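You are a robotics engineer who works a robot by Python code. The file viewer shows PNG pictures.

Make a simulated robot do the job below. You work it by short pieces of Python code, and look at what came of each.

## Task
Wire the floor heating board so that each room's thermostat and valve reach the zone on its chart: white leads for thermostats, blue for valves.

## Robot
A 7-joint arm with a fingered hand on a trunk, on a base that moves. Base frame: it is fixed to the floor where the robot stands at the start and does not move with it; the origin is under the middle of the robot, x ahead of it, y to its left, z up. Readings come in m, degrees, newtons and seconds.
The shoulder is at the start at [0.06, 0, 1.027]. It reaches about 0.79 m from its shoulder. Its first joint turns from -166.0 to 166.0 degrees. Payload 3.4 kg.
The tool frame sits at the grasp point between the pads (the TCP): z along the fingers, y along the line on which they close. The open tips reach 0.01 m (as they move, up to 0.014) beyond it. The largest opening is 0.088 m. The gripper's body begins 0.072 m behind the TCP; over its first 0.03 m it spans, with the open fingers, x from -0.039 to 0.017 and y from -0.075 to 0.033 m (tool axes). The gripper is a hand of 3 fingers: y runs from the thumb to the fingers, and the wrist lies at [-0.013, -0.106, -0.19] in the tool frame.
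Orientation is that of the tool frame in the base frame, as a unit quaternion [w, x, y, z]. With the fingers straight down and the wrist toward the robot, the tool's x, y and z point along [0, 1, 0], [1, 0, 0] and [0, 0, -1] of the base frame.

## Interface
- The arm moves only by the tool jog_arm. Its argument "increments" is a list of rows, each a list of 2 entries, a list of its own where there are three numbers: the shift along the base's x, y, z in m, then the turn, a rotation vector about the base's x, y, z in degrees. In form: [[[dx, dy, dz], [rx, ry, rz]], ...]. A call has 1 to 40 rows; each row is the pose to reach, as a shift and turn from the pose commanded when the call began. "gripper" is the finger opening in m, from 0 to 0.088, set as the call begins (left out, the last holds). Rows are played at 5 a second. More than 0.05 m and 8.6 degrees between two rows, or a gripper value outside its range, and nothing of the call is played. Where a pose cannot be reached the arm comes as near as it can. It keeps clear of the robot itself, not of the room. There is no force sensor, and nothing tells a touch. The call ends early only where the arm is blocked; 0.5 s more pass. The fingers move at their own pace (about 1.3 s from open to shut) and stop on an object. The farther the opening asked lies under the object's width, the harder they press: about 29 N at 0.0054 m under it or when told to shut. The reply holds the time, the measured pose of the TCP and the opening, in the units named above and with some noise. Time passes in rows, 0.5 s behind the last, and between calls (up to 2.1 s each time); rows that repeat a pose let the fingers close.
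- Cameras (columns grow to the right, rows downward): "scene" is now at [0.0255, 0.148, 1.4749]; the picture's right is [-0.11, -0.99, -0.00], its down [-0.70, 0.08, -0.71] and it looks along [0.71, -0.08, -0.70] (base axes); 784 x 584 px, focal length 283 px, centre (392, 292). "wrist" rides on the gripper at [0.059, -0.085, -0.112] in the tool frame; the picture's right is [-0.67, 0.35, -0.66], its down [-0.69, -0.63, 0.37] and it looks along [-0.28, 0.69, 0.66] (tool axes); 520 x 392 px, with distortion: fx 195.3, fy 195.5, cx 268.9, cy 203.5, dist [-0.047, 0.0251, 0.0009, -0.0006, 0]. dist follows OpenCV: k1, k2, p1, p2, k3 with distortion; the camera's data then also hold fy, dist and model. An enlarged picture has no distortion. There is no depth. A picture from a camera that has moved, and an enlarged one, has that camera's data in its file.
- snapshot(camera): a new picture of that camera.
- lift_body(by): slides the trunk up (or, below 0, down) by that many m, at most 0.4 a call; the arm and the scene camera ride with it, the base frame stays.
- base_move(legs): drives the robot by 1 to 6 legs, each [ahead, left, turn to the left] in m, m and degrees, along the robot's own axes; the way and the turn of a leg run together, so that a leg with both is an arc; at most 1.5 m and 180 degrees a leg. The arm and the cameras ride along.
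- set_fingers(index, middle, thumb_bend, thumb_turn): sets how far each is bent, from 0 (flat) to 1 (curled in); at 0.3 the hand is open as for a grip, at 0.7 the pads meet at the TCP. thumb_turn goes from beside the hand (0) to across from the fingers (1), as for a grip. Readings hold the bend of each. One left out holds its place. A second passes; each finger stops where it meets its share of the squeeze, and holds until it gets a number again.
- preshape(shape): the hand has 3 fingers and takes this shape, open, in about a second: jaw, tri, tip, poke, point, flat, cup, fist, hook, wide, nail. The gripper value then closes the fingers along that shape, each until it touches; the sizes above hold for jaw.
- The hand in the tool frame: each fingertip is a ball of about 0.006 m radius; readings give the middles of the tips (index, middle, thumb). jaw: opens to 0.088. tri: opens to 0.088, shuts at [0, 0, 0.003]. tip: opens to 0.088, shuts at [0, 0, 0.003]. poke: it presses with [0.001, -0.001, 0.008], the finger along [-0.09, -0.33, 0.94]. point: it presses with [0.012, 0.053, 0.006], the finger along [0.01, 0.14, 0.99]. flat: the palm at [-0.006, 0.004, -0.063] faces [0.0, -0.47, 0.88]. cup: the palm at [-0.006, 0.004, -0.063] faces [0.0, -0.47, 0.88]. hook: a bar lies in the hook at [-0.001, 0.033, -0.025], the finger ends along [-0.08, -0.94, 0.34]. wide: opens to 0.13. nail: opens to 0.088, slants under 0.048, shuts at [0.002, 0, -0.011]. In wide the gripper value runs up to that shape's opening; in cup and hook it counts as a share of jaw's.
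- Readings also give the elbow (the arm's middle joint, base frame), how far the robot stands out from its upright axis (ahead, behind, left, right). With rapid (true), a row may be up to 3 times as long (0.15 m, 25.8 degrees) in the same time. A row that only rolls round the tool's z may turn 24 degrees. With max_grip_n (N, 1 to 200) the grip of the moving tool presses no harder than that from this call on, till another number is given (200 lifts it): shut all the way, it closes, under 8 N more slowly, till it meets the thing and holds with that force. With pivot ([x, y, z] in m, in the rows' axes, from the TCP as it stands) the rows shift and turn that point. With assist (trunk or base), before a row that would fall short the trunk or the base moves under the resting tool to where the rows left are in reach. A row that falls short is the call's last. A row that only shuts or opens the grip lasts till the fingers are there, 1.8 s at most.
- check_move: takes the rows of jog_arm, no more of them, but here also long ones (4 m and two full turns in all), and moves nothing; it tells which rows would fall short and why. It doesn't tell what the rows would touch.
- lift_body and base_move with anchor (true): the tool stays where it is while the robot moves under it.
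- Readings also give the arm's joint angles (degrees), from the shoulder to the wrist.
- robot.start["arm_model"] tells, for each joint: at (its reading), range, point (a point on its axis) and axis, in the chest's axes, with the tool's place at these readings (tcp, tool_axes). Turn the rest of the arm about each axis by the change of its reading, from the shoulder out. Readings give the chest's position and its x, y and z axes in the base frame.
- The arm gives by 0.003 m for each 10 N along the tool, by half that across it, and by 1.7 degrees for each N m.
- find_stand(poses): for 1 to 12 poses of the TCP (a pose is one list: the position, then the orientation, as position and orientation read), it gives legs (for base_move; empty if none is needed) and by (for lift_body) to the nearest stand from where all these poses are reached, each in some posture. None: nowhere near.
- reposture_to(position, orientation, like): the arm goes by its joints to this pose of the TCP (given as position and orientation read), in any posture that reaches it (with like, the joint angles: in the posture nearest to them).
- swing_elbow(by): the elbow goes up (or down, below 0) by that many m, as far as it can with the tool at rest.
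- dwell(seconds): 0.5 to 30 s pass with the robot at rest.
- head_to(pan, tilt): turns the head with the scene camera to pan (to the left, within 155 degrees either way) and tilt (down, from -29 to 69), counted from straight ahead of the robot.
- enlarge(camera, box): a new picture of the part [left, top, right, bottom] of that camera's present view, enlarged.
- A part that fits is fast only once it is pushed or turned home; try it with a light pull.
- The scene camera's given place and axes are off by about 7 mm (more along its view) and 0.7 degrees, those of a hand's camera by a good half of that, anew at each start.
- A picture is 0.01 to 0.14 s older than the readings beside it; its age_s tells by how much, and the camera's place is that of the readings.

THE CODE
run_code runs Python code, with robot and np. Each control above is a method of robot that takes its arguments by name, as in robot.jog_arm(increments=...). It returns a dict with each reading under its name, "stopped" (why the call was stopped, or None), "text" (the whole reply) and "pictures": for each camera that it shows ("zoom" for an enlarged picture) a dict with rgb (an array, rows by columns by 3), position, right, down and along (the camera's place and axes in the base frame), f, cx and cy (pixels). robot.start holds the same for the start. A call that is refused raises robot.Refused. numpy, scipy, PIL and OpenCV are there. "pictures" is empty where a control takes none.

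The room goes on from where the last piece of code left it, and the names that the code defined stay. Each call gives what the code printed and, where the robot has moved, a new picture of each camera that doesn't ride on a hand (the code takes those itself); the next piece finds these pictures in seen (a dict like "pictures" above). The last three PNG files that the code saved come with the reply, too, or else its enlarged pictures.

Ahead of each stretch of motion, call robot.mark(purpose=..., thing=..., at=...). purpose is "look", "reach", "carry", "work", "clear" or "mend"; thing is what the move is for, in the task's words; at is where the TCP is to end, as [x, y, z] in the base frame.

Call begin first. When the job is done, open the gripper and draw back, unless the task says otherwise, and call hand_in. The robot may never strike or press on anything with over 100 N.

Request:
begin()

```text
The code runs in /workdir/runs/start0.
time_s: 0.0
position: [0.2215, -0.3369, 1.1824]
orientation: [0.001, 0.708, 0.707, 0.001]
finger_gap: 0.0875
shape: jaw
bend: [0.3, 0.3, 0.3, 0.97]
fingertips: [[0.0051, 0.0494, 0.0019], [-0.0095, 0.0503, 0.0027], [0.0, -0.0494, 0.0]]
joint angles: [-51.7, -62.5, -53.0, 75.5, -45.9, 97.0, -26.5]
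elbow: [-0.0562, -0.1919, 1.162]
trunk travel left (down, up): [-0.5, 0.09]
robot x, y, heading: [0.0012, 0.0037, 0.4]
stands out: [0.285, 0.256, 0.267, 0.397]
chest position: [-0.0002, -0.0, 1.0265]
chest axes: [[1.0, 0.0, 0.001], [0.0, 1.0, 0.0002], [-0.001, -0.0002, 1.0]]
head pan, tilt: [-6.3, 44.5]
at 0 s; pictures: scene
```

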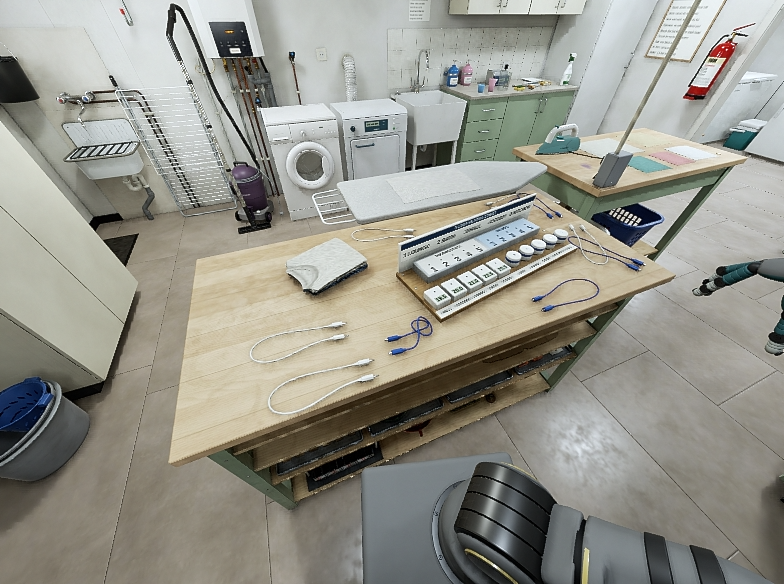

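```python
import json
from PIL import Image
print({k:(v if k not in('pictures',) else None) for k,v in robot.start.items() if k!='text'})
p=robot.start['pictures']['scene']
print({k:v for k,v in p.items() if k!='rgb'})
r=robot.enlarge(camera='scene',box=[385,180,595,335])
print(r['text'])
r=robot.enlarge(camera='scene',box=[390,220,500,325])
r=robot.enlarge(camera='scene',box=[470,185,590,285])
```

```text
{'stopped': None, 'time_s': 0.0, 'position': [0.2215, -0.3369, 1.1824], 'orientation': [0.001, 0.708, 0.707, 0.001], 'finger_gap': 0.0875, 'shape': 'jaw', 'bend': [0.3, 0.3, 0.3, 0.97], 'fingertips': [[0.0051, 0.0494, 0.0019], [-0.0095, 0.0503, 0.0027], [0.0, -0.0494, 0.0]], 'joint angles': [-51.7, -62.5, -53.0, 75.5, -45.9, 97.0, -26.5], 'elbow': [-0.0562, -0.1919, 1.162], 'trunk travel left (down, up)': [-0.5, 0.09], 'robot x, y, heading': [0.0012, 0.0037, 0.4], 'stands out': [0.285, 0.256, 0.267, 0.397], 'chest position': [-0.0002, -0.0, 1.0265], 'chest axes': [[1.0, 0.0, 0.001], [0.0, 1.0, 0.0002], [-0.001, -0.0002, 1.0]], 'head pan, tilt': [-6.3, 44.5], 'pictures': None, 'arm_model': {'at': [-51.71, -62.52, -53.02, 75.45, -45.92, 96.97, -26.48], 'range': [[-164.0, 164.0], [-84.0, 118.0], [-147.0, 147.0], [2.0, 147.0], [-164.0, 164.0], [-115.0, 115.0], [-172.0, 172.0]], 'point': [[0.0609, 0.0002, -0.1532], [0.061, 0.0002, 0.0003], [0.0181, -0.0542, 0.0364], [-0.0546, -0.1906, 0.1389], [-0.0165, -0.2553, 0.2124], [0.1179, -0.3489, 0.3459], [0.16, -0.349, 0.29]], 'axis': [[-0.001, -0.0002, -1.0], [-0.7849, 0.6196, 0.0007], [-0.5493, -0.6962, 0.4621], [-0.2429, 0.6622, 0.7089], [0.636, -0.4431, 0.6318], [0.3572, 0.8948, 0.2679], [0.6018, -0.0011, -0.7986]], 'slides': [False, False, False, False, False, False, False], 'tcp': [0.2238, -0.3364, 0.1561], 'tool_axes': [[0.0012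, 1.0, -0.0005], [1.0, -0.0012, 0.0], [0.0, -0.0005, -1.0]]}}
{'position': array([0.0255, 0.148 , 1.4749]), 'right': array([-1.103e-01, -9.939e-01, -3.000e-04]), 'down': array([-0.696 ,  0.0775, -0.7138]), 'along': array([ 0.7095, -0.0785, -0.7003]), 'f': 283.2, 'cx': 392.0, 'cy': 292.0, 'age_s': 0.051}
3.73 times; it has an f, cx and cy of its own
at 0 s; pictures: 002_zoom.png, 003_zoom.png, 004_zoom.png
```

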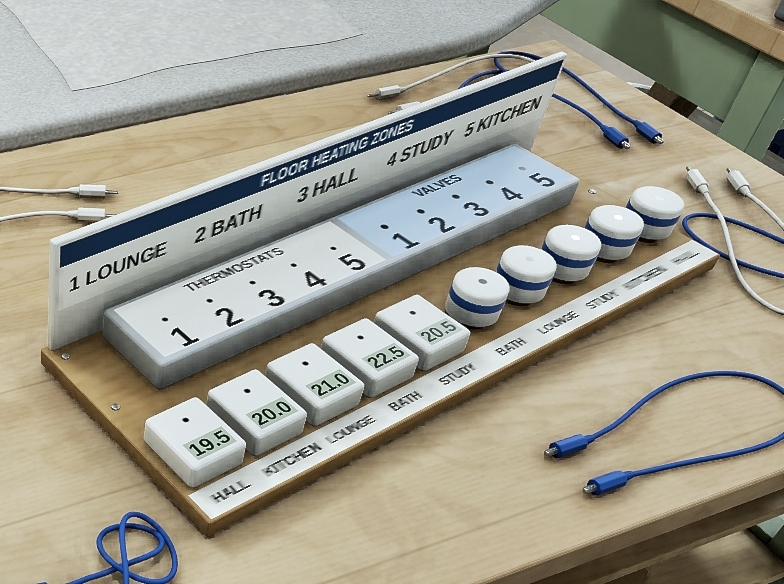

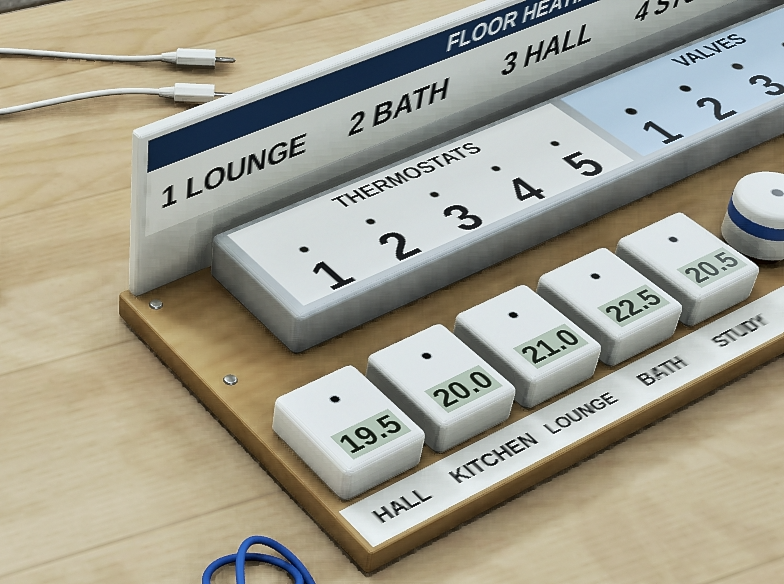

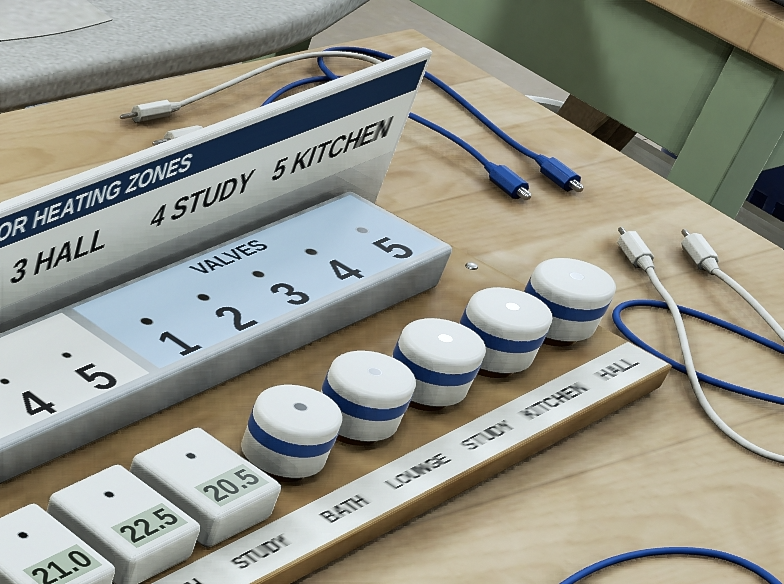

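```python
r=robot.enlarge(camera='scene',box=[235,290,445,430])
r=robot.enlarge(camera='scene',box=[510,190,680,320])
r=robot.enlarge(camera='scene',box=[330,165,570,260])
```

```text
at 0 s; pictures: 005_zoom.png, 006_zoom.png, 007_zoom.png
```

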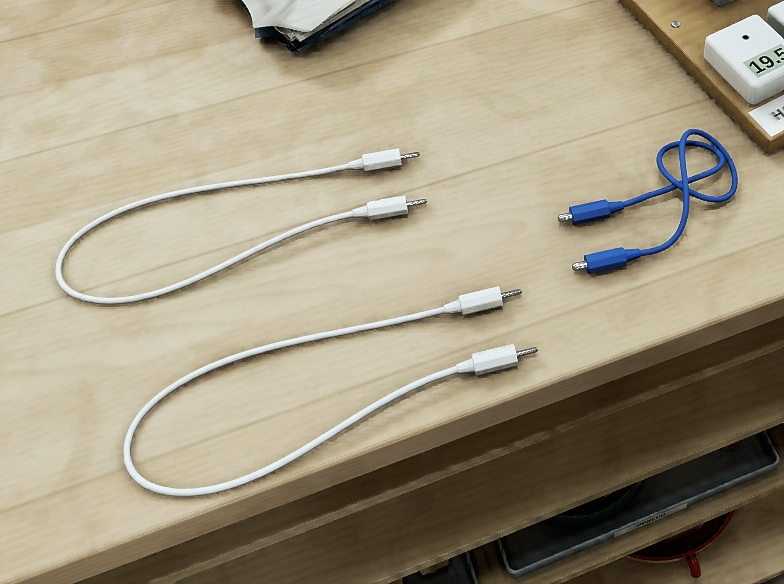

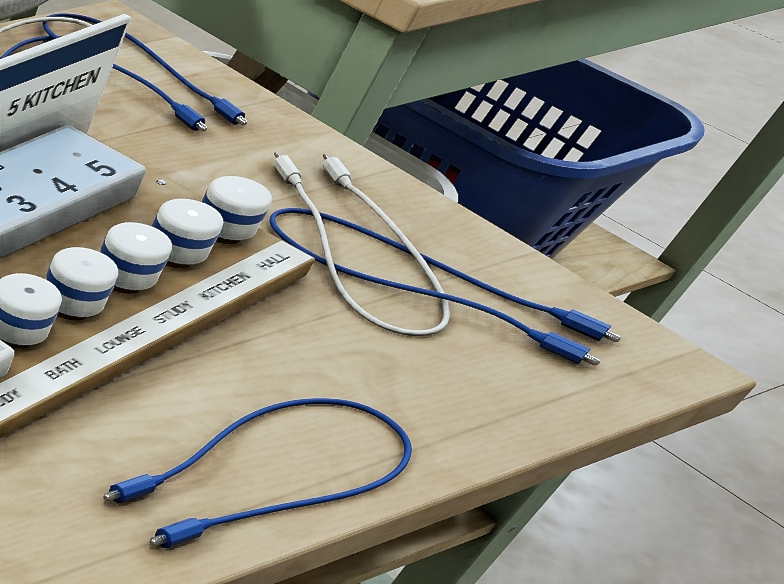

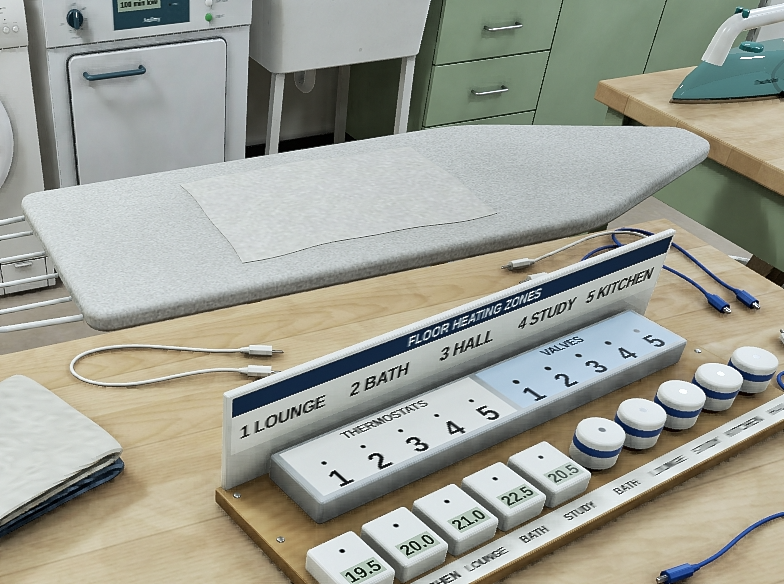

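```python
import cv2, pickle
from scipy.spatial.transform import Rotation as Rot
np.set_printoptions(precision=4,suppress=True,linewidth=160)
def ray(p,u,v):
    if 'dist' in p and p.get('dist') is not None:
        K=np.array([[p['f'],0,p['cx']],[0,p.get('fy',p['f']),p['cy']],[0,0,1.]])
        x,y=cv2.undistortPoints(np.array([[[u,v]]],float),K,np.array(p['dist'],float))[0,0]
    else:
        x=(u-p['cx'])/p['f']; y=(v-p['cy'])/p.get('fy',p['f'])
    d=x*np.array(p['right'])+y*np.array(p['down'])+np.array(p['along'])
    return np.array(p['position']),d/np.linalg.norm(d)
def onz(p,u,v,z):
    o,d=ray(p,u,v); return o+d*(z-o[2])/d[2]
def proj(p,X):
    X=np.atleast_2d(X)-np.array(p['position'])
    c=np.stack([X@p['right'],X@p['down'],X@p['along']],1)
    K=np.array([[p['f'],0,p['cx']],[0,p.get('fy',p['f']),p['cy']],[0,0,1.]])
    d=np.array(p['dist'],float) if p.get('dist') is not None else np.zeros(5)
    return cv2.projectPoints(c,np.zeros(3),np.zeros(3),K,d)[0][:,0]
def tri(obs):
    A=np.zeros((3,3));b=np.zeros(3);rs=[]
    for p,u,v in obs:
        o,d=ray(p,u,v);M=np.eye(3)-np.outer(d,d);A+=M;b+=M@o;rs.append((o,M))
    X=np.linalg.solve(A,b)
    return X,[float(np.linalg.norm(M@(X-o))) for o,M in rs]
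def save(p,name,s=1):
    im=Image.fromarray(p['rgb'] if isinstance(p,dict) else p)
    if s!=1: im=im.resize((int(im.width*s),int(im.height*s)),Image.BICUBIC)
    im.save(name)
def meta(p): return {k:v for k,v in p.items() if k!='rgb'}
S0=robot.start['pictures']['scene']
W0=robot.snapshot(camera='wrist')['pictures']['wrist']
print(meta(W0)); save(W0,'w0.png',2)
for z in (0.75,0.8,0.85,0.9):
    print(z,[onz(S0,u,v,z)[:2] for u,v in [(168,462),(675,275),(196,259),(535,186)]])
```

```text
{'position': array([ 0.1351, -0.2781,  1.2938]), 'right': array([ 0.3458, -0.6697,  0.6573]), 'down': array([-0.6301, -0.6848, -0.3662]), 'along': array([ 0.6953, -0.2875, -0.6588]), 'f': 195.3, 'cx': 268.9, 'cy': 203.5, 'fy': 195.5, 'dist': array([-0.047 ,  0.0251,  0.0009, -0.0006,  0.    ]), 'model': 'radial', 'age_s': 0.017}
0.75 [array([0.2689, 0.6324]), array([ 0.732 , -1.0382]), array([1.0442, 0.8534]), array([ 1.5552, -0.8715])]
0.8 [array([0.2521, 0.599 ]), array([ 0.6833, -0.9564]), array([0.9739, 0.8048]), array([ 1.4497, -0.8012])]
0.85 [array([0.2353, 0.5656]), array([ 0.6345, -0.8746]), array([0.9037, 0.7561]), array([ 1.3442, -0.7309])]
0.9 [array([0.2185, 0.5322]), array([ 0.5858, -0.7928]), array([0.8334, 0.7075]), array([ 1.2387, -0.6605])]
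at 0 s; pictures: w0.png
```

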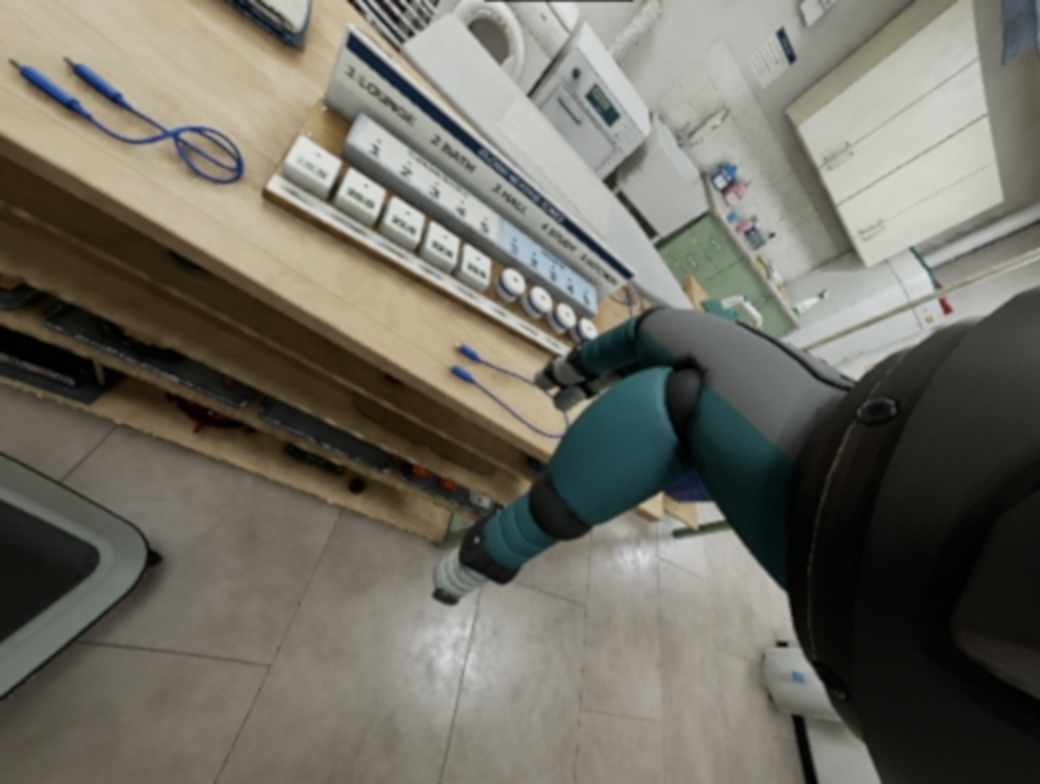

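```python
def zoom(cam,box):
    return robot.enlarge(camera=cam,box=[int(b) for b in box])['pictures']['zoom']
Z=zoom('scene',[385,180,595,335])
ZW=zoom('wrist',[110,0,330,165])
print(meta(Z));print(meta(ZW), ZW['rgb'].shape)
for n,a,b in [('signTL',(52,240),(350,26)),('signTR',(565,54),(633,274)),('corner',(209,520),(265,190)),('T1',(185,420),(318,157)),('B2a',(570,446),(468,352)),('B2b',(610,481),(463,373))]:
    print(n,tri([(Z,*a),(W0,b[0]/2,b[1]/2)]))
```

```text
{'position': array([0.0255, 0.148 , 1.4749]), 'right': array([-0.1103, -0.9939, -0.0003]), 'down': array([-0.696 ,  0.0775, -0.7138]), 'along': array([ 0.7095, -0.0785, -0.7003]), 'f': 1057.4, 'cx': 26.1, 'cy': 420.8, 'age_s': 0.051}
{'position': array([ 0.1351, -0.2781,  1.2938]), 'right': array([ 0.3458, -0.6697,  0.6573]), 'down': array([-0.6301, -0.6848, -0.3662]), 'along': array([ 0.6953, -0.2875, -0.6588]), 'f': 451.3, 'cx': 375.1, 'cy': 480.8, 'age_s': 0.017} (392, 520, 3)
signTL (array([0.6753, 0.0573, 1.0123]), [0.006333929247616918, 0.006333929247616916])
signTR (array([ 0.8953, -0.4461,  1.0224]), [0.011568549481291514, 0.011568549481291605])
corner (array([ 0.4831, -0.0313,  0.905 ]), [0.005248813550351401, 0.005248813550351402])
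T1 (array([ 0.5573, -0.0275,  0.9306]), [0.005366640808367306, 0.005366640808367526])
B2a (array([ 0.5266, -0.3167,  0.9052]), [0.0030645708874821984, 0.0030645708874821286])
B2b (array([ 0.4912, -0.3298,  0.9048]), [0.002109237601575131, 0.0021092376015749374])
at 0 s; pictures: 009_zoom.png, 010_zoom.png
```

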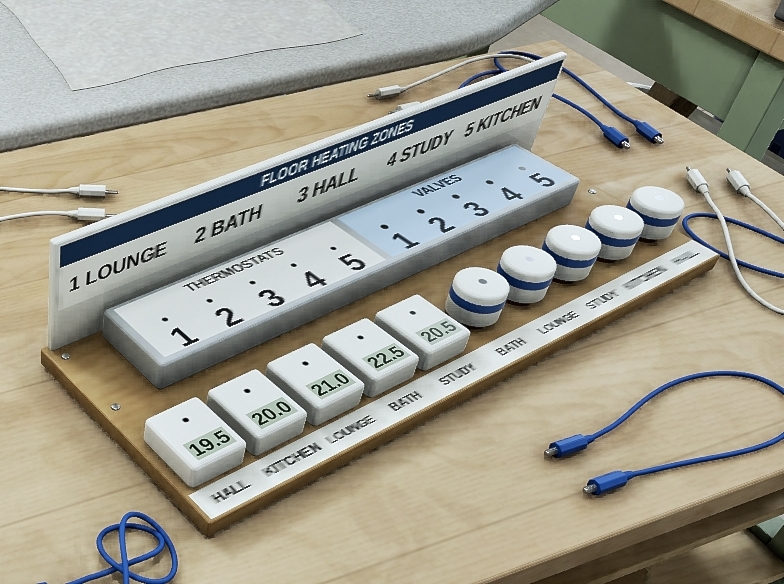

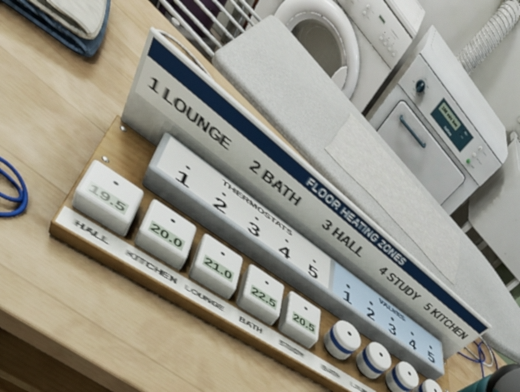

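```python
from PIL import ImageDraw
def ortho(p,z,x0,x1,y0,y1,res=0.001,grid=0.1,R=np.eye(2),o=np.zeros(2)):
    # picture: up = +x, left = +y  (in frame R,o)
    xs=np.arange(x1,x0,-res); ys=np.arange(y1,y0,-res)
    X,Y=np.meshgrid(xs,ys,indexing='ij')
    P=np.stack([X.ravel(),Y.ravel()],1)@R.T+o
    P=np.c_[P,np.full(len(P),z)]-p['position']
    c=np.stack([P@p['right'],P@p['down'],P@p['along']],1)
    x=c[:,0]/c[:,2];y=c[:,1]/c[:,2]
    if p.get('dist') is not None:
        k1,k2,p1,p2,k3=p['dist'];r2=x*x+y*y;g=1+k1*r2+k2*r2*r2
        x,y=x*g+2*p1*x*y+p2*(r2+2*x*x),y*g+p1*(r2+2*y*y)+2*p2*x*y
    u=(x*p['f']+p['cx']).reshape(X.shape).astype(np.float32);v=(y*p.get('fy',p['f'])+p['cy']).reshape(X.shape).astype(np.float32)
    u[(c[:,2]<0).reshape(X.shape)]=-10
    im=Image.fromarray(cv2.remap(p['rgb'],u,v,cv2.INTER_CUBIC))
    if grid:
        d=ImageDraw.Draw(im,'RGBA')
        for gx in np.arange(np.ceil(x0/grid)*grid,x1,grid):
            r=(x1-gx)/res; d.line([(0,r),(im.width,r)],fill=(255,0,0,70)); d.text((2,r),f'{gx:.2f}',fill=(255,0,0,255))
        for gy in np.arange(np.ceil(y0/grid)*grid,y1,grid):
            c_=(y1-gy)/res; d.line([(c_,0),(c_,im.height)],fill=(255,0,0,70)); d.text((c_+2,2),f'{gy:.2f}',fill=(255,0,0,255))
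    return im
Zb=zoom('scene',[160,150,690,480])
ortho(Zb,0.897,0.1,1.4,-0.9,0.8,res=0.0013).save('o.png')
a=onz(S0,168,461,0.897);b=onz(S0,675,274,0.897);print(a,b,np.degrees(np.arctan2(*(a-b)[[1,0]])))
for n,(u,v) in dict(T1=(185,420),T5=(413,312),V1=(483,281),V5=(660,196),ZT1=(165,319),ZT5=(334,249),ZV1=(385,227),ZV5=(522,168)).items(): print(n,onz(Z,u,v,0.93))
print(robot.start['text'])
```

```text
[0.2212 0.5349 0.897 ] [ 0.5931 -0.8016  0.897 ] 105.54721299277334
T1 [ 0.5655 -0.0295  0.93  ]
T5 [ 0.6693 -0.2432  0.93  ]
V1 [ 0.7033 -0.3179  0.93  ]
V5 [ 0.8113 -0.538   0.93  ]
ZT1 [ 0.6829 -0.0388  0.93  ]
ZT5 [ 0.7625 -0.2068  0.93  ]
ZV1 [ 0.7905 -0.2634  0.93  ]
ZV5 [ 0.8732 -0.4312  0.93  ]
time_s: 0.0
position: [0.2215, -0.3369, 1.1824]
orientation: [0.001, 0.708, 0.707, 0.001]
finger_gap: 0.0875
shape: jaw
bend: [0.3, 0.3, 0.3, 0.97]
fingertips: [[0.0051, 0.0494, 0.0019], [-0.0095, 0.0503, 0.0027], [0.0, -0.0494, 0.0]]
joint angles: [-51.7, -62.5, -53.0, 75.5, -45.9, 97.0, -26.5]
elbow: [-0.0562, -0.1919, 1.162]
trunk travel left (down, up): [-0.5, 0.09]
robot x, y, heading: [0.0012, 0.0037, 0.4]
stands out: [0.285, 0.256, 0.267, 0.397]
chest position: [-0.0002, -0.0, 1.0265]
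chest axes: [[1.0, 0.0, 0.001], [0.0, 1.0, 0.0002], [-0.001, -0.0002, 1.0]]
head pan, tilt: [-6.3, 44.5]
at 0 s; pictures: o.png
```

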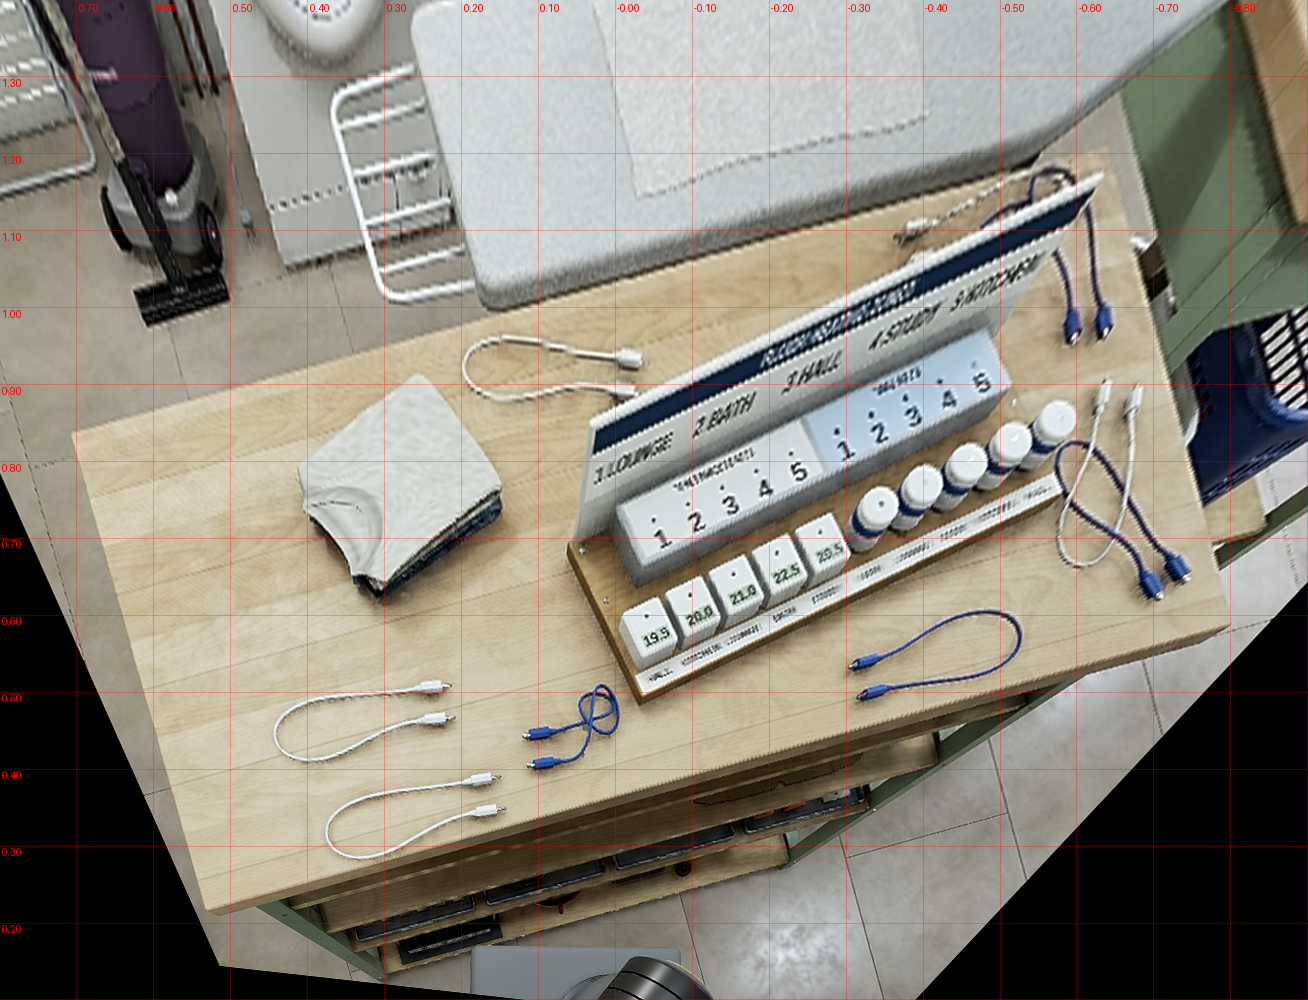

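```python
import os
print(os.cpu_count())
Z1=zoom('scene',[335,350,395,395])
Z2=zoom('scene',[670,240,784,360])
Z3=zoom('wrist',[200,130,420,320])
print(meta(Z1))
for z in (0.0,0.1,0.2,0.3): print(z,onz(W0,80,277,z),onz(W0,0,228,z),onz(W0,0,347,z))
```

```text
2
{'position': array([0.0255, 0.148 , 1.4749]), 'right': array([-0.1103, -0.9939, -0.0003]), 'down': array([-0.696 ,  0.0775, -0.7138]), 'along': array([ 0.7095, -0.0785, -0.7003]), 'f': 3675.8, 'cx': 742.4, 'cy': -752.7, 'age_s': 0.051}
0.0 [ 0.2367 -0.1791  0.    ] [0.2506 0.1624 0.    ] [-0.0205 -0.191   0.    ]
0.1 [ 0.2288 -0.1867  0.1   ] [0.2417 0.1284 0.1   ] [-0.0084 -0.1977  0.1   ]
0.2 [ 0.221  -0.1944  0.2   ] [0.2328 0.0943 0.2   ] [ 0.0036 -0.2045  0.2   ]
0.3 [ 0.2131 -0.202   0.3   ] [0.2238 0.0603 0.3   ] [ 0.0156 -0.2112  0.3   ]
at 0 s; pictures: 012_zoom.png, 013_zoom.png, 014_zoom.png
```

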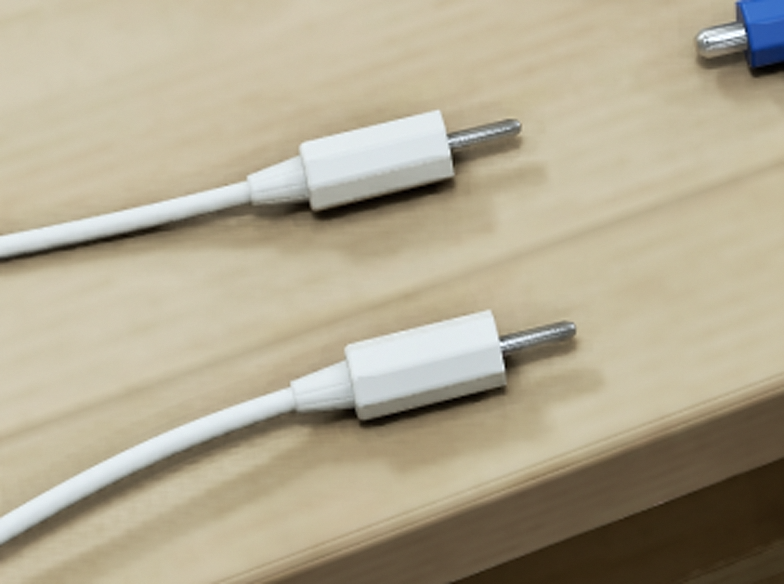

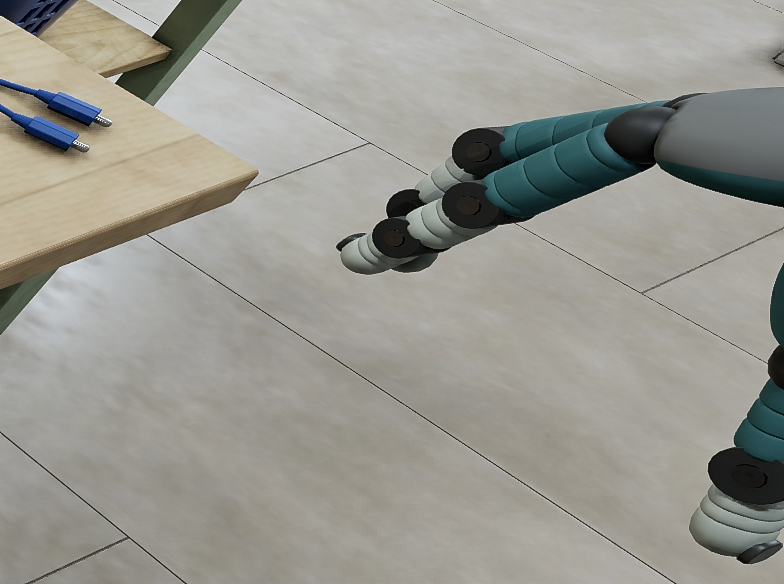

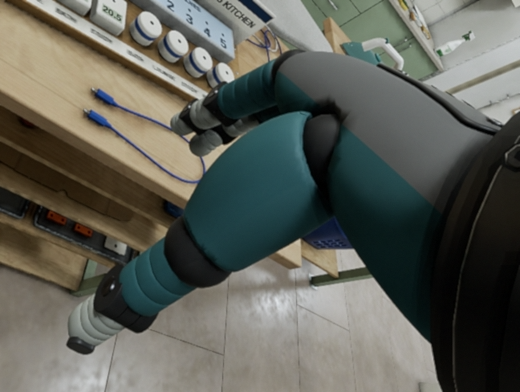

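```python
zt=0.897
pts=dict(tip=(577,328),face=(502,350),back=(352,382),relief=(293,397))
P={k:onz(Z1,*v,zt+0.006) for k,v in pts.items()}
print(P, [np.linalg.norm(P[a]-P[b]) for a,b in [('tip','face'),('face','back'),('back','relief')]])
d=np.dot(P['face']-Z1['position'],Z1['along']); print('width',76*d/Z1['f'],'pin',18*d/Z1['f'],'cable',22*d/Z1['f'])
AM=robot.start['arm_model']
q_at=np.array(AM['at']);JP=np.array(AM['point']);JA=np.array(AM['axis']);JA/=np.linalg.norm(JA,axis=1)[:,None]
RNG=np.array(AM['range'])
R_at=Rot.from_matrix(np.array(AM['tool_axes']).T).as_matrix();p_at=np.array(AM['tcp'])
def rod(a,t):
    K=np.array([[0,-a[2],a[1]],[a[2],0,-a[0]],[-a[1],a[0],0]]);return np.eye(3)+np.sin(t)*K+(1-np.cos(t))*K@K
def fk(q):
    R=np.eye(3);t=np.zeros(3);pts=[];axs=[]
    for i in range(7):
        pts.append(R@JP[i]+t);axs.append(R@JA[i])
        Ri=rod(JA[i],np.radians(q[i]-q_at[i]))
        t=R@(JP[i]-Ri@JP[i])+t;R=R@Ri
    return R@p_at+t,R@R_at,np.array(pts),np.array(axs)
p_,R_,pts_,axs_=fk(np.zeros(7));print(p_,R_,pts_,axs_,sep='\n')
print('j6,j7 pts in tool',(JP[5]-p_at)@R_at,(JP[6]-p_at)@R_at,JA[6]@R_at)
```

```text
{'tip': array([0.3459, 0.1411, 0.903 ]), 'face': array([0.3432, 0.1541, 0.903 ]), 'back': array([0.3401, 0.1797, 0.903 ]), 'relief': array([0.3384, 0.1896, 0.903 ])} [np.float64(0.013281312680476392), np.float64(0.02576177537579847), np.float64(0.010111200125687761)]
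width 0.012930807427794068 pin 0.003062559653951227 cable 0.0037431284659403883
[0.0915 0.0132 0.7866]
[[ 0.0001 -0.798   0.6027]
 [ 1.      0.0003  0.0002]
 [-0.0003  0.6027  0.798 ]]
[[ 0.0609  0.0002 -0.1532]
 [ 0.061   0.0003  0.0003]
 [ 0.0611  0.0003  0.0784]
 [ 0.0955  0.0003  0.2607]
 [ 0.0614  0.0003  0.36  ]
 [ 0.0617  0.0004  0.5713]
 [ 0.0617  0.0004  0.6413]]
[[-0.001  -0.0002 -1.    ]
 [-0.      1.     -0.0002]
 [ 0.001   0.0003  1.    ]
 [ 0.0001  1.     -0.0003]
 [ 0.0011  0.0003  1.    ]
 [ 0.0001  1.     -0.0003]
 [ 0.0011  0.0003  1.    ]]
j6,j7 pts in tool [-0.0127 -0.1059 -0.1898] [-0.0127 -0.0638 -0.1339] [0.     0.6018 0.7986]
at 0 s; pictures: none, as the robot has not moved
```

```python
TA=np.radians(15.55);F0=np.array([0.2212,0.5349]);TR=np.array([[np.cos(TA),-np.sin(TA)],[np.sin(TA),np.cos(TA)]])
def toT(P): return (np.array(P)[...,:2]-F0)@TR
def frT(d,l): return F0+TR@np.array([d,l])
Z4=zoom('scene',[200,400,520,560])
for n,(u,v,z) in dict(legL=(292,508,0),legR=(549,391,0),chestL=(362,468,0.873),chestR=(510,453,0.873)).items():
    X=onz(S0,u,v,z);print(n,X,toT(X))
ZW2=zoom('wrist',[0,130,300,355]);save(ZW2,'a.png',1.5);save(Z4,'b.png')
DN=np.array([0,0,-1.])
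def Rpick(az,phi,opt):
    # az: pin direction (deg); phi: angle between pin and tool z
    a=np.array([np.cos(np.radians(az)),np.sin(np.radians(az)),0]);f=np.radians(phi)
    z=a*np.cos(f)+DN*np.sin(f)
    x=(-a*np.sin(f)+DN*np.cos(f))*(1 if opt==1 else -1)
    return np.c_[x,np.cross(z,x),z]
def Rins(az,phi,opt):
    # az: horizontal direction of tool z
    h=np.array([np.cos(np.radians(az)),np.sin(np.radians(az)),0]);f=np.radians(phi)
    z=h*np.sin(f)+DN*np.cos(f)
    x=(h*np.cos(f)-DN*np.sin(f))*(1 if opt==1 else -1)
    return np.c_[x,np.cross(z,x),z]
def ik(p,R,q0,it=60,center=0.0):
    q=np.array(q0,float)
    for i in range(it):
        pp,RR,pts,axs=fk(q)
        e=np.r_[p-pp,0.3*Rot.from_matrix(R@RR.T).as_rotvec()]
        if np.linalg.norm(e)<2e-4 and center==0: break
        J=np.r_[np.cross(axs,pp-pts).T,0.3*axs.T]
        Ji=J.T@np.linalg.inv(J@J.T+1e-4*np.eye(6))
        dq=Ji@e
        if center:
            m=RNG.mean(1);h=(RNG[:,1]-RNG[:,0])/2;s=(q-m)/h
            dq+=(np.eye(7)-Ji@J)@(-center*s**5)
        dq*=min(1,0.3/np.abs(dq).max())
        q=np.clip(q+np.degrees(dq),RNG[:,0],RNG[:,1])
    return q,np.linalg.norm(e)
def chest_of(d,l,hd,zc=1.1165):
    o=np.r_[frT(d,l),zc];return o,Rot.from_euler('z',hd,degrees=True).as_matrix()
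def quat(R): x,y,z,w=Rot.from_matrix(R).as_quat();return [float(w),float(x),float(y),float(z)]
def Rq(q): return Rot.from_quat([q[1],q[2],q[3],q[0]]).as_matrix()
plugs0=dict(W1a=(0.386,0.175,-80),W1b=(0.343,0.167,-80),W2a=(0.508,0.24,-85),W2b=(0.465,0.235,-85),B1a=(0.446,0.10,92),B1b=(0.405,0.093,92),
 B2a=(0.535,-0.325,105),B2b=(0.497,-0.335,105),W3a=(0.93,-0.02,-95),W3b=(0.885,-0.01,-95),W4a=(1.09,-0.385,110),W4b=(1.05,-0.395,110),B4a=(0.97,-0.59,180),B4b=(0.975,-0.63,190),
 W5a=(0.88,-0.63,0),W5b=(0.875,-0.67,-5),B3a=(0.635,-0.69,205),B3b=(0.658,-0.725,205))
for k,v in plugs0.items(): print(k,toT(v),v[2]-15.5)
```

```text
legL [0.2834 0.5409 0.    ] [ 0.0615 -0.0109]
legR [ 0.6544 -0.7873 -0.    ] [ 0.0629 -1.3899]
chestL [0.1774 0.1874 0.873 ] [-0.1354 -0.323 ]
chestR [ 0.1712 -0.0961  0.873 ] [-0.2173 -0.5945]
W1a [ 0.0623 -0.3909] -95.5
W1b [ 0.0187 -0.3871] -95.5
W2a [ 0.1972 -0.361 ] -100.5
W2b [ 0.1545 -0.3543] -100.5
B1a [ 0.1    -0.4792] 76.5
B1b [ 0.0586 -0.475 ] 76.5
B2a [ 0.0718 -0.9125] 89.5
B2b [ 0.0325 -0.912 ] 89.5
W3a [ 0.5341 -0.7246] -110.5
W3b [ 0.4934 -0.7029] -110.5
W4a [ 0.5904 -1.1191] 94.5
W4b [ 0.5492 -1.118 ] 94.5
B4a [ 0.4198 -1.2845] 164.5
B4b [ 0.4139 -1.3243] 174.5
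W5a [ 0.3224 -1.2989] -15.5
W5b [ 0.3069 -1.3361] -20.5
B3a [ 0.0703 -1.291 ] 189.5
B3b [ 0.0831 -1.3309] 189.5
at 0 s; pictures: a.png, b.png
```

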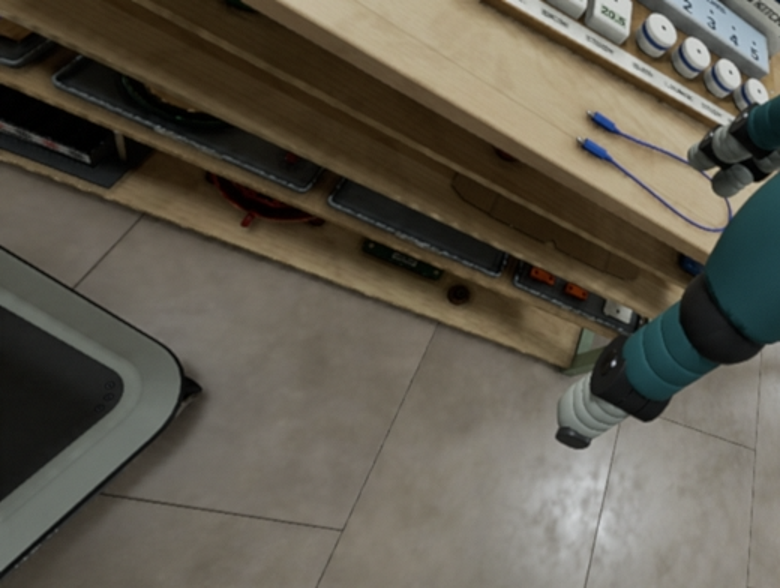

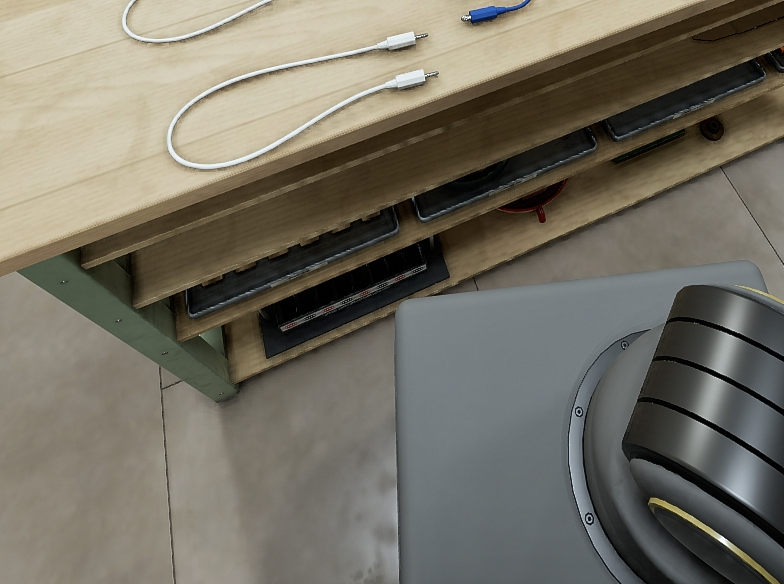

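```python
robot.mark(purpose='look',thing='the hand and the table\'s right end',at=[0.2215,-0.3369,1.1824])
r=robot.preshape(shape='tip');print(r['text'])
r=robot.head_to(pan=-58,tilt=30);print(r['text'])
S1=r['pictures']['scene']
print(proj(S1,[[0.2215,-0.3369,1.1824],[0.135,-0.278,1.294]]))
```

```text
time_s: 0.9
position: [0.2213, -0.3373, 1.1822]
orientation: [0.002, 0.708, 0.707, 0.001]
finger_gap: 0.0878
shape: tip
bend: [0.31, 0.9, 0.33, 0.97]
fingertips: [[0.0008, 0.049, 0.0024], [-0.0073, -0.003, -0.0346], [0.0, -0.0494, 0.0]]
joint angles: [-51.7, -62.6, -53.0, 75.4, -45.9, 96.9, -26.5]
elbow: [-0.0562, -0.1919, 1.162]
trunk travel left (down, up): [-0.5, 0.09]
robot x, y, heading: [0.0012, 0.0037, 0.4]
stands out: [0.278, 0.256, 0.267, 0.397]
chest position: [-0.0002, -0.0, 1.0265]
chest axes: [[1.0, 0.0, 0.001], [0.0, 1.0, 0.0002], [-0.001, -0.0002, 1.0]]
head pan, tilt: [-6.3, 44.5]
time_s: 2.5
position: [0.2213, -0.3373, 1.1821]
orientation: [0.002, 0.708, 0.707, 0.001]
finger_gap: 0.0878
shape: tip
bend: [0.31, 0.93, 0.3, 0.97]
fingertips: [[0.0003, 0.0488, 0.0021], [-0.008, -0.0037, -0.04], [0.0, -0.0494, 0.0]]
joint angles: [-51.7, -62.6, -53.0, 75.4, -45.9, 96.9, -26.5]
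elbow: [-0.0562, -0.1919, 1.162]
trunk travel left (down, up): [-0.5, 0.09]
robot x, y, heading: [0.0012, 0.0037, 0.4]
stands out: [0.278, 0.256, 0.267, 0.397]
chest position: [-0.0003, -0.0, 1.0265]
chest axes: [[1.0, 0.0, 0.001], [0.0, 1.0, 0.0002], [-0.001, -0.0002, 1.0]]
head pan, tilt: [-58.0, 30.0]
Traceback (most recent call last):
  File "code9", line 5, in <module>
    S1=r['pictures']['scene']
       ~~~~~~~~~~~~~^^^^^^^^^
KeyError: 'scene'
at 2 s; pictures: scene
```

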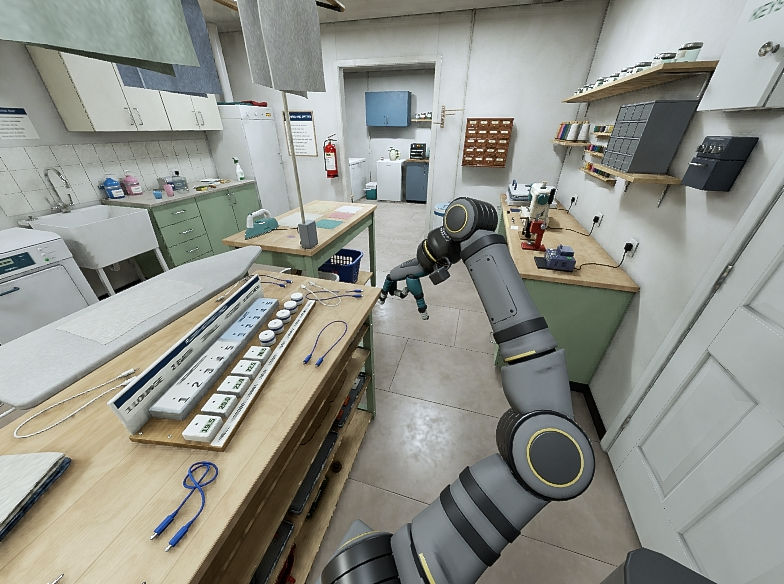

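```python
def snap(c): return robot.snapshot(camera=c)['pictures'][c]
S1=snap('scene');print(meta(S1))
ZH=zoom('scene',[370,195,540,325])
ZH2=zoom('scene',[372,245,472,325])
ZR=zoom('scene',[210,190,400,330])
Pt=np.array([0.2213,-0.3373,1.1821]);Rt=Rq([0.002,0.708,0.707,0.001])
for n,t in dict(tcp=(0,0,0),cam=(0.059,-0.085,-0.112),wrist=(-0.013,-0.106,-0.19),idx=(0.0003,0.0488,0.0021),th=(0,-0.0494,0)).items(): print(n,proj(ZH2,Pt+Rt@np.array(t)),proj(ZH,Pt+Rt@np.array(t)))
```

```text
{'position': array([-0.0099,  0.0749,  1.4985]), 'right': array([-0.8483, -0.5295, -0.001 ]), 'down': array([-0.2636,  0.4239, -0.8665]), 'along': array([ 0.4592, -0.7348, -0.4992]), 'f': 283.2, 'cx': 392.0, 'cy': 292.0, 'age_s': 0.03}
tcp [[254.8631 483.4372]] [[159.3785 522.1634]]
cam [[478.8236 292.2432]] [[297.2037 404.5028]]
wrist [[ 744.3902 -148.9927]] [[460.6332 132.9664]]
idx [[106.1779 438.9361]] [[ 67.8777 494.7775]]
th [[417.2916 539.5318]] [[259.3369 556.684 ]]
at 2 s; pictures: 021_zoom.png, 022_zoom.png, 023_zoom.png
```

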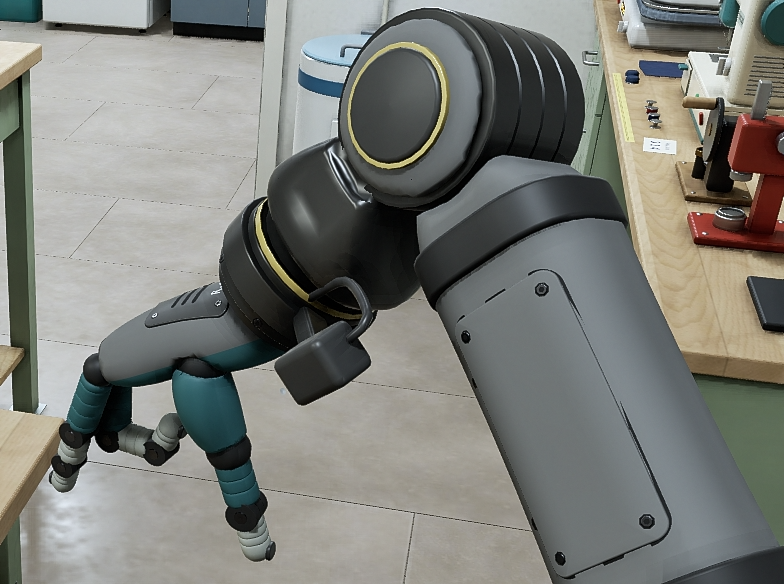

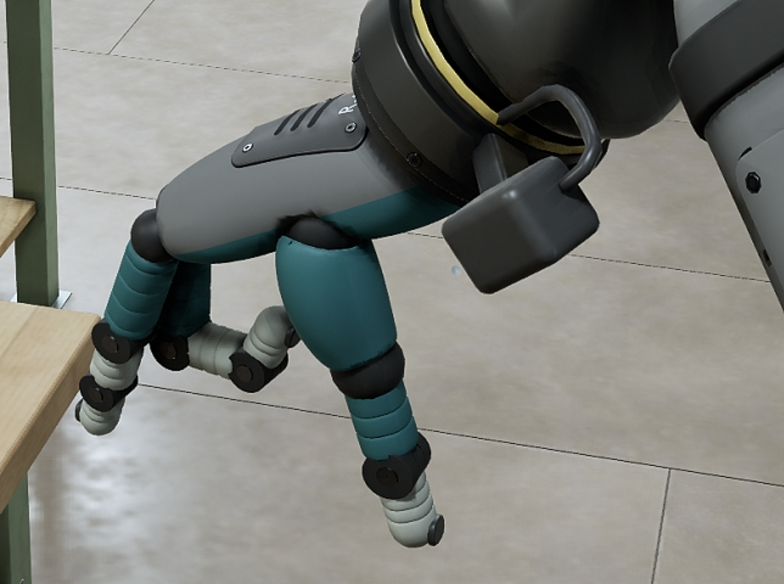

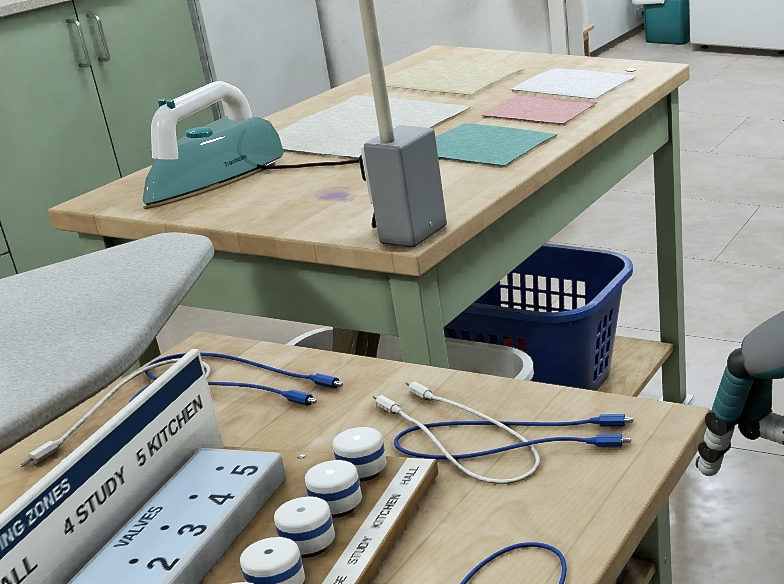

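```python
def margin(q): return np.minimum(q-RNG[:,0],RNG[:,1]-q)
def slerp(R0,R1,s): return Rot.from_rotvec(Rot.from_matrix(R1@R0.T).as_rotvec()*s).as_matrix()@R0
def ang(R0,R1): return np.degrees(Rot.from_matrix(R1@R0.T).magnitude())
def follow(q,ch,poses,verbose=True,names=None):
    o,C=ch;p0,R0,_,_=fk(q);p0=C@p0+o;R0=C@R0;out=[]
    for j,(p1,R1) in enumerate(poses):
        n=int(max(np.linalg.norm(p1-p0)/0.05,ang(R0,R1)/12,1))+1;worst=0;mm=999
        for i in range(1,n+1):
            s=i/n;q,e=ik(C.T@(p0+(p1-p0)*s-o),C.T@slerp(R0,R1,s),q,it=8,center=0.05);worst=max(worst,e);mm=min(mm,margin(q).min())
        q,e=ik(C.T@(p1-o),C.T@R1,q)
        el=C@fk(q)[2][3]+o
        out.append((q.copy(),e,worst,mm))
        if verbose: print('  ',names[j] if names else j,np.round(q),'err %.4f %.4f m %.0f'%(e,worst,mm),'elbow',np.round(el,2))
        p0,R0=p1,R1
    return out
q0=np.array([-51.7,-62.6,-53.0,75.4,-45.9,96.9,-26.5])
ZT1=np.array([0.683,-0.039,0.945]);T3=np.array([0.617,-0.136,0.945])
up=np.array([0,0,1.])
for d,l in [(-0.27,-0.5),(-0.27,-0.62),(-0.33,-0.55)]:
    print(d,l)
    ch=chest_of(d,l,15.5)
    pa=np.array([0.508,0.24,0.904]);pb=np.array([0.47,0.2,0.904])
    follow(q0,ch,[(pa+0.1*up,Rpick(-85,48,1)),(pa,Rpick(-85,48,1)),(ZT1+0.05*up,Rins(90,48,1)),(ZT1,Rins(90,48,1)),(pb+.1*up,Rpick(-85,48,1)),(pb,Rpick(-85,48,1)),(T3,Rins(90,48,1)),(pb+.1*up,Rpick(110,42,2)),(pb,Rpick(110,42,2)),(T3,Rins(-30,42,2)),(T3,Rins(20,42,2))])
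```

```text
-0.27 -0.5
   0 [-37.  31.   4.  99. -61.  71.  69.] err 0.0000 0.0000 m 10 elbow [0.25 0.13 1.32]
   1 [-39.  44.   2.  98. -65.  64.  81.] err 0.0000 0.0000 m 48 elbow [0.27 0.17 1.28]
   2 [ 87.  84.  84.  87. -42.  38.   9.] err 0.0000 0.0000 m 26 elbow [ 0.27 -0.24  1.14]
   3 [ 86.  88.  79.  86. -41.  35.   4.] err 0.0000 0.0000 m 30 elbow [ 0.27 -0.24  1.12]
   4 [-11.  25.  35. 114. -71.  77.  78.] err 0.0000 0.0000 m 19 elbow [0.27 0.07 1.34]
   5 [-16.  41.  28. 113. -80.  74.  93.] err 0.0000 0.0000 m 33 elbow [0.31 0.11 1.29]
   6 [  79.   55.   35.   88. -137.  -48.  123.] err 0.0000 0.0001 m 10 elbow [ 0.27 -0.2   1.24]
   7 [ 68.  18.  60. 139. -90. -33.  98.] err 0.0000 0.0000 m 8 elbow [ 0.24 -0.06  1.36]
   8 [ 58.  46.  46. 135. -72. -25.  59.] err 0.0000 0.0000 m 9 elbow [ 0.32 -0.12  1.28]
   9 [ 81.  34.  41. 119. -87. -20. -18.] err 0.0000 0.0000 m 13 elbow [ 0.24 -0.15  1.32]
   10 [  63.   49.   17.   82. -138.  -70.   -1.] err 0.0000 0.0000 m 26 elbow [ 0.31 -0.16  1.26]
-0.27 -0.62
   0 [-43.  49.  13.  69. -61.  88.  66.] err 0.0000 0.0000 m 10 elbow [0.3  0.07 1.26]
   1 [-45.  61.  10.  67. -62.  81.  74.] err 0.0000 0.0000 m 31 elbow [0.3  0.1  1.21]
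   2 [ 38.  32.  14. 107. -94. -38. 114.] err 0.0000 0.0000 m 27 elbow [ 0.34 -0.17  1.32]
   3 [ 38.  40.  14. 106. -88. -37. 103.] err 0.0000 0.0000 m 40 elbow [ 0.37 -0.18  1.29]
   4 [-42.  38.  15.  88. -60.  85.  74.] err 0.0000 0.0000 m 22 elbow [0.28 0.04 1.3 ]
   5 [-44.  51.  11.  87. -62.  78.  83.] err 0.0000 0.0000 m 34 elbow [0.29 0.08 1.26]
   6 [  92.   54.   56.  114. -141.  -24.  123.] err 0.0000 0.0001 m 5 elbow [ 0.27 -0.33  1.25]
   7 [  63.   80.   89.  137. -124.   34.  110.] err 0.0000 0.0000 m 7 elbow [ 0.38 -0.28  1.16]
   8 [  62.   97.   72.  134. -148.   34.  110.] err 0.0000 0.0000 m 10 elbow [ 0.39 -0.28  1.07]
   9 [  98.   56.   76.  136. -147.   22.   33.] err 0.0000 0.0000 m 9 elbow [ 0.25 -0.33  1.26]
   10 [  76.   42.   43.  109. -143.  -48.    3.] err 0.0000 0.0000 m 14 elbow [ 0.3  -0.27  1.29]
-0.33 -0.55
   0 [-42.  46.  -3.  72. -54.  74.  58.] err 0.0000 0.0000 m 15 elbow [0.22 0.11 1.27]
   1 [-43.  59.  -5.  71. -55.  68.  67.] err 0.0000 0.0000 m 44 elbow [0.24 0.14 1.22]
   2 [ 72.  75.  73.  80. -26.  30.   5.] err 0.0000 0.0000 m 42 elbow [ 0.28 -0.26  1.17]
   3 [ 70.  81.  71.  79. -26.  27.   0.] err 0.0000 0.0000 m 37 elbow [ 0.28 -0.26  1.15]
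   4 [-43.  35.  -3.  91. -56.  71.  65.] err 0.0000 0.0000 m 36 elbow [0.2  0.08 1.31]
   5 [-45.  48.  -4.  90. -59.  64.  76.] err 0.0000 0.0000 m 48 elbow [0.22 0.12 1.26]
   6 [ 24.  52. -28.  88. -86. -70. 113.] err 0.0000 0.0000 m 24 elbow [ 0.33 -0.11  1.25]
   7 [-12.  19. -12. 126. -76. -43. 105.] err 0.0000 0.0000 m 21 elbow [ 0.22 -0.02  1.35]
   8 [-10.  38. -10. 122. -60. -51.  86.] err 0.0000 0.0000 m 22 elbow [0.28 0.01 1.3 ]
   9 [ -1.  35. -37. 115. -63. -44.  -3.] err 0.0000 0.0000 m 25 elbow [ 0.28 -0.04  1.31]
   10 [ 18.  54. -34.  80. -99. -86.  -7.] err 0.0000 0.0000 m 29 elbow [ 0.34 -0.1   1.25]
at 2 s; pictures: none, as the robot has not moved
```

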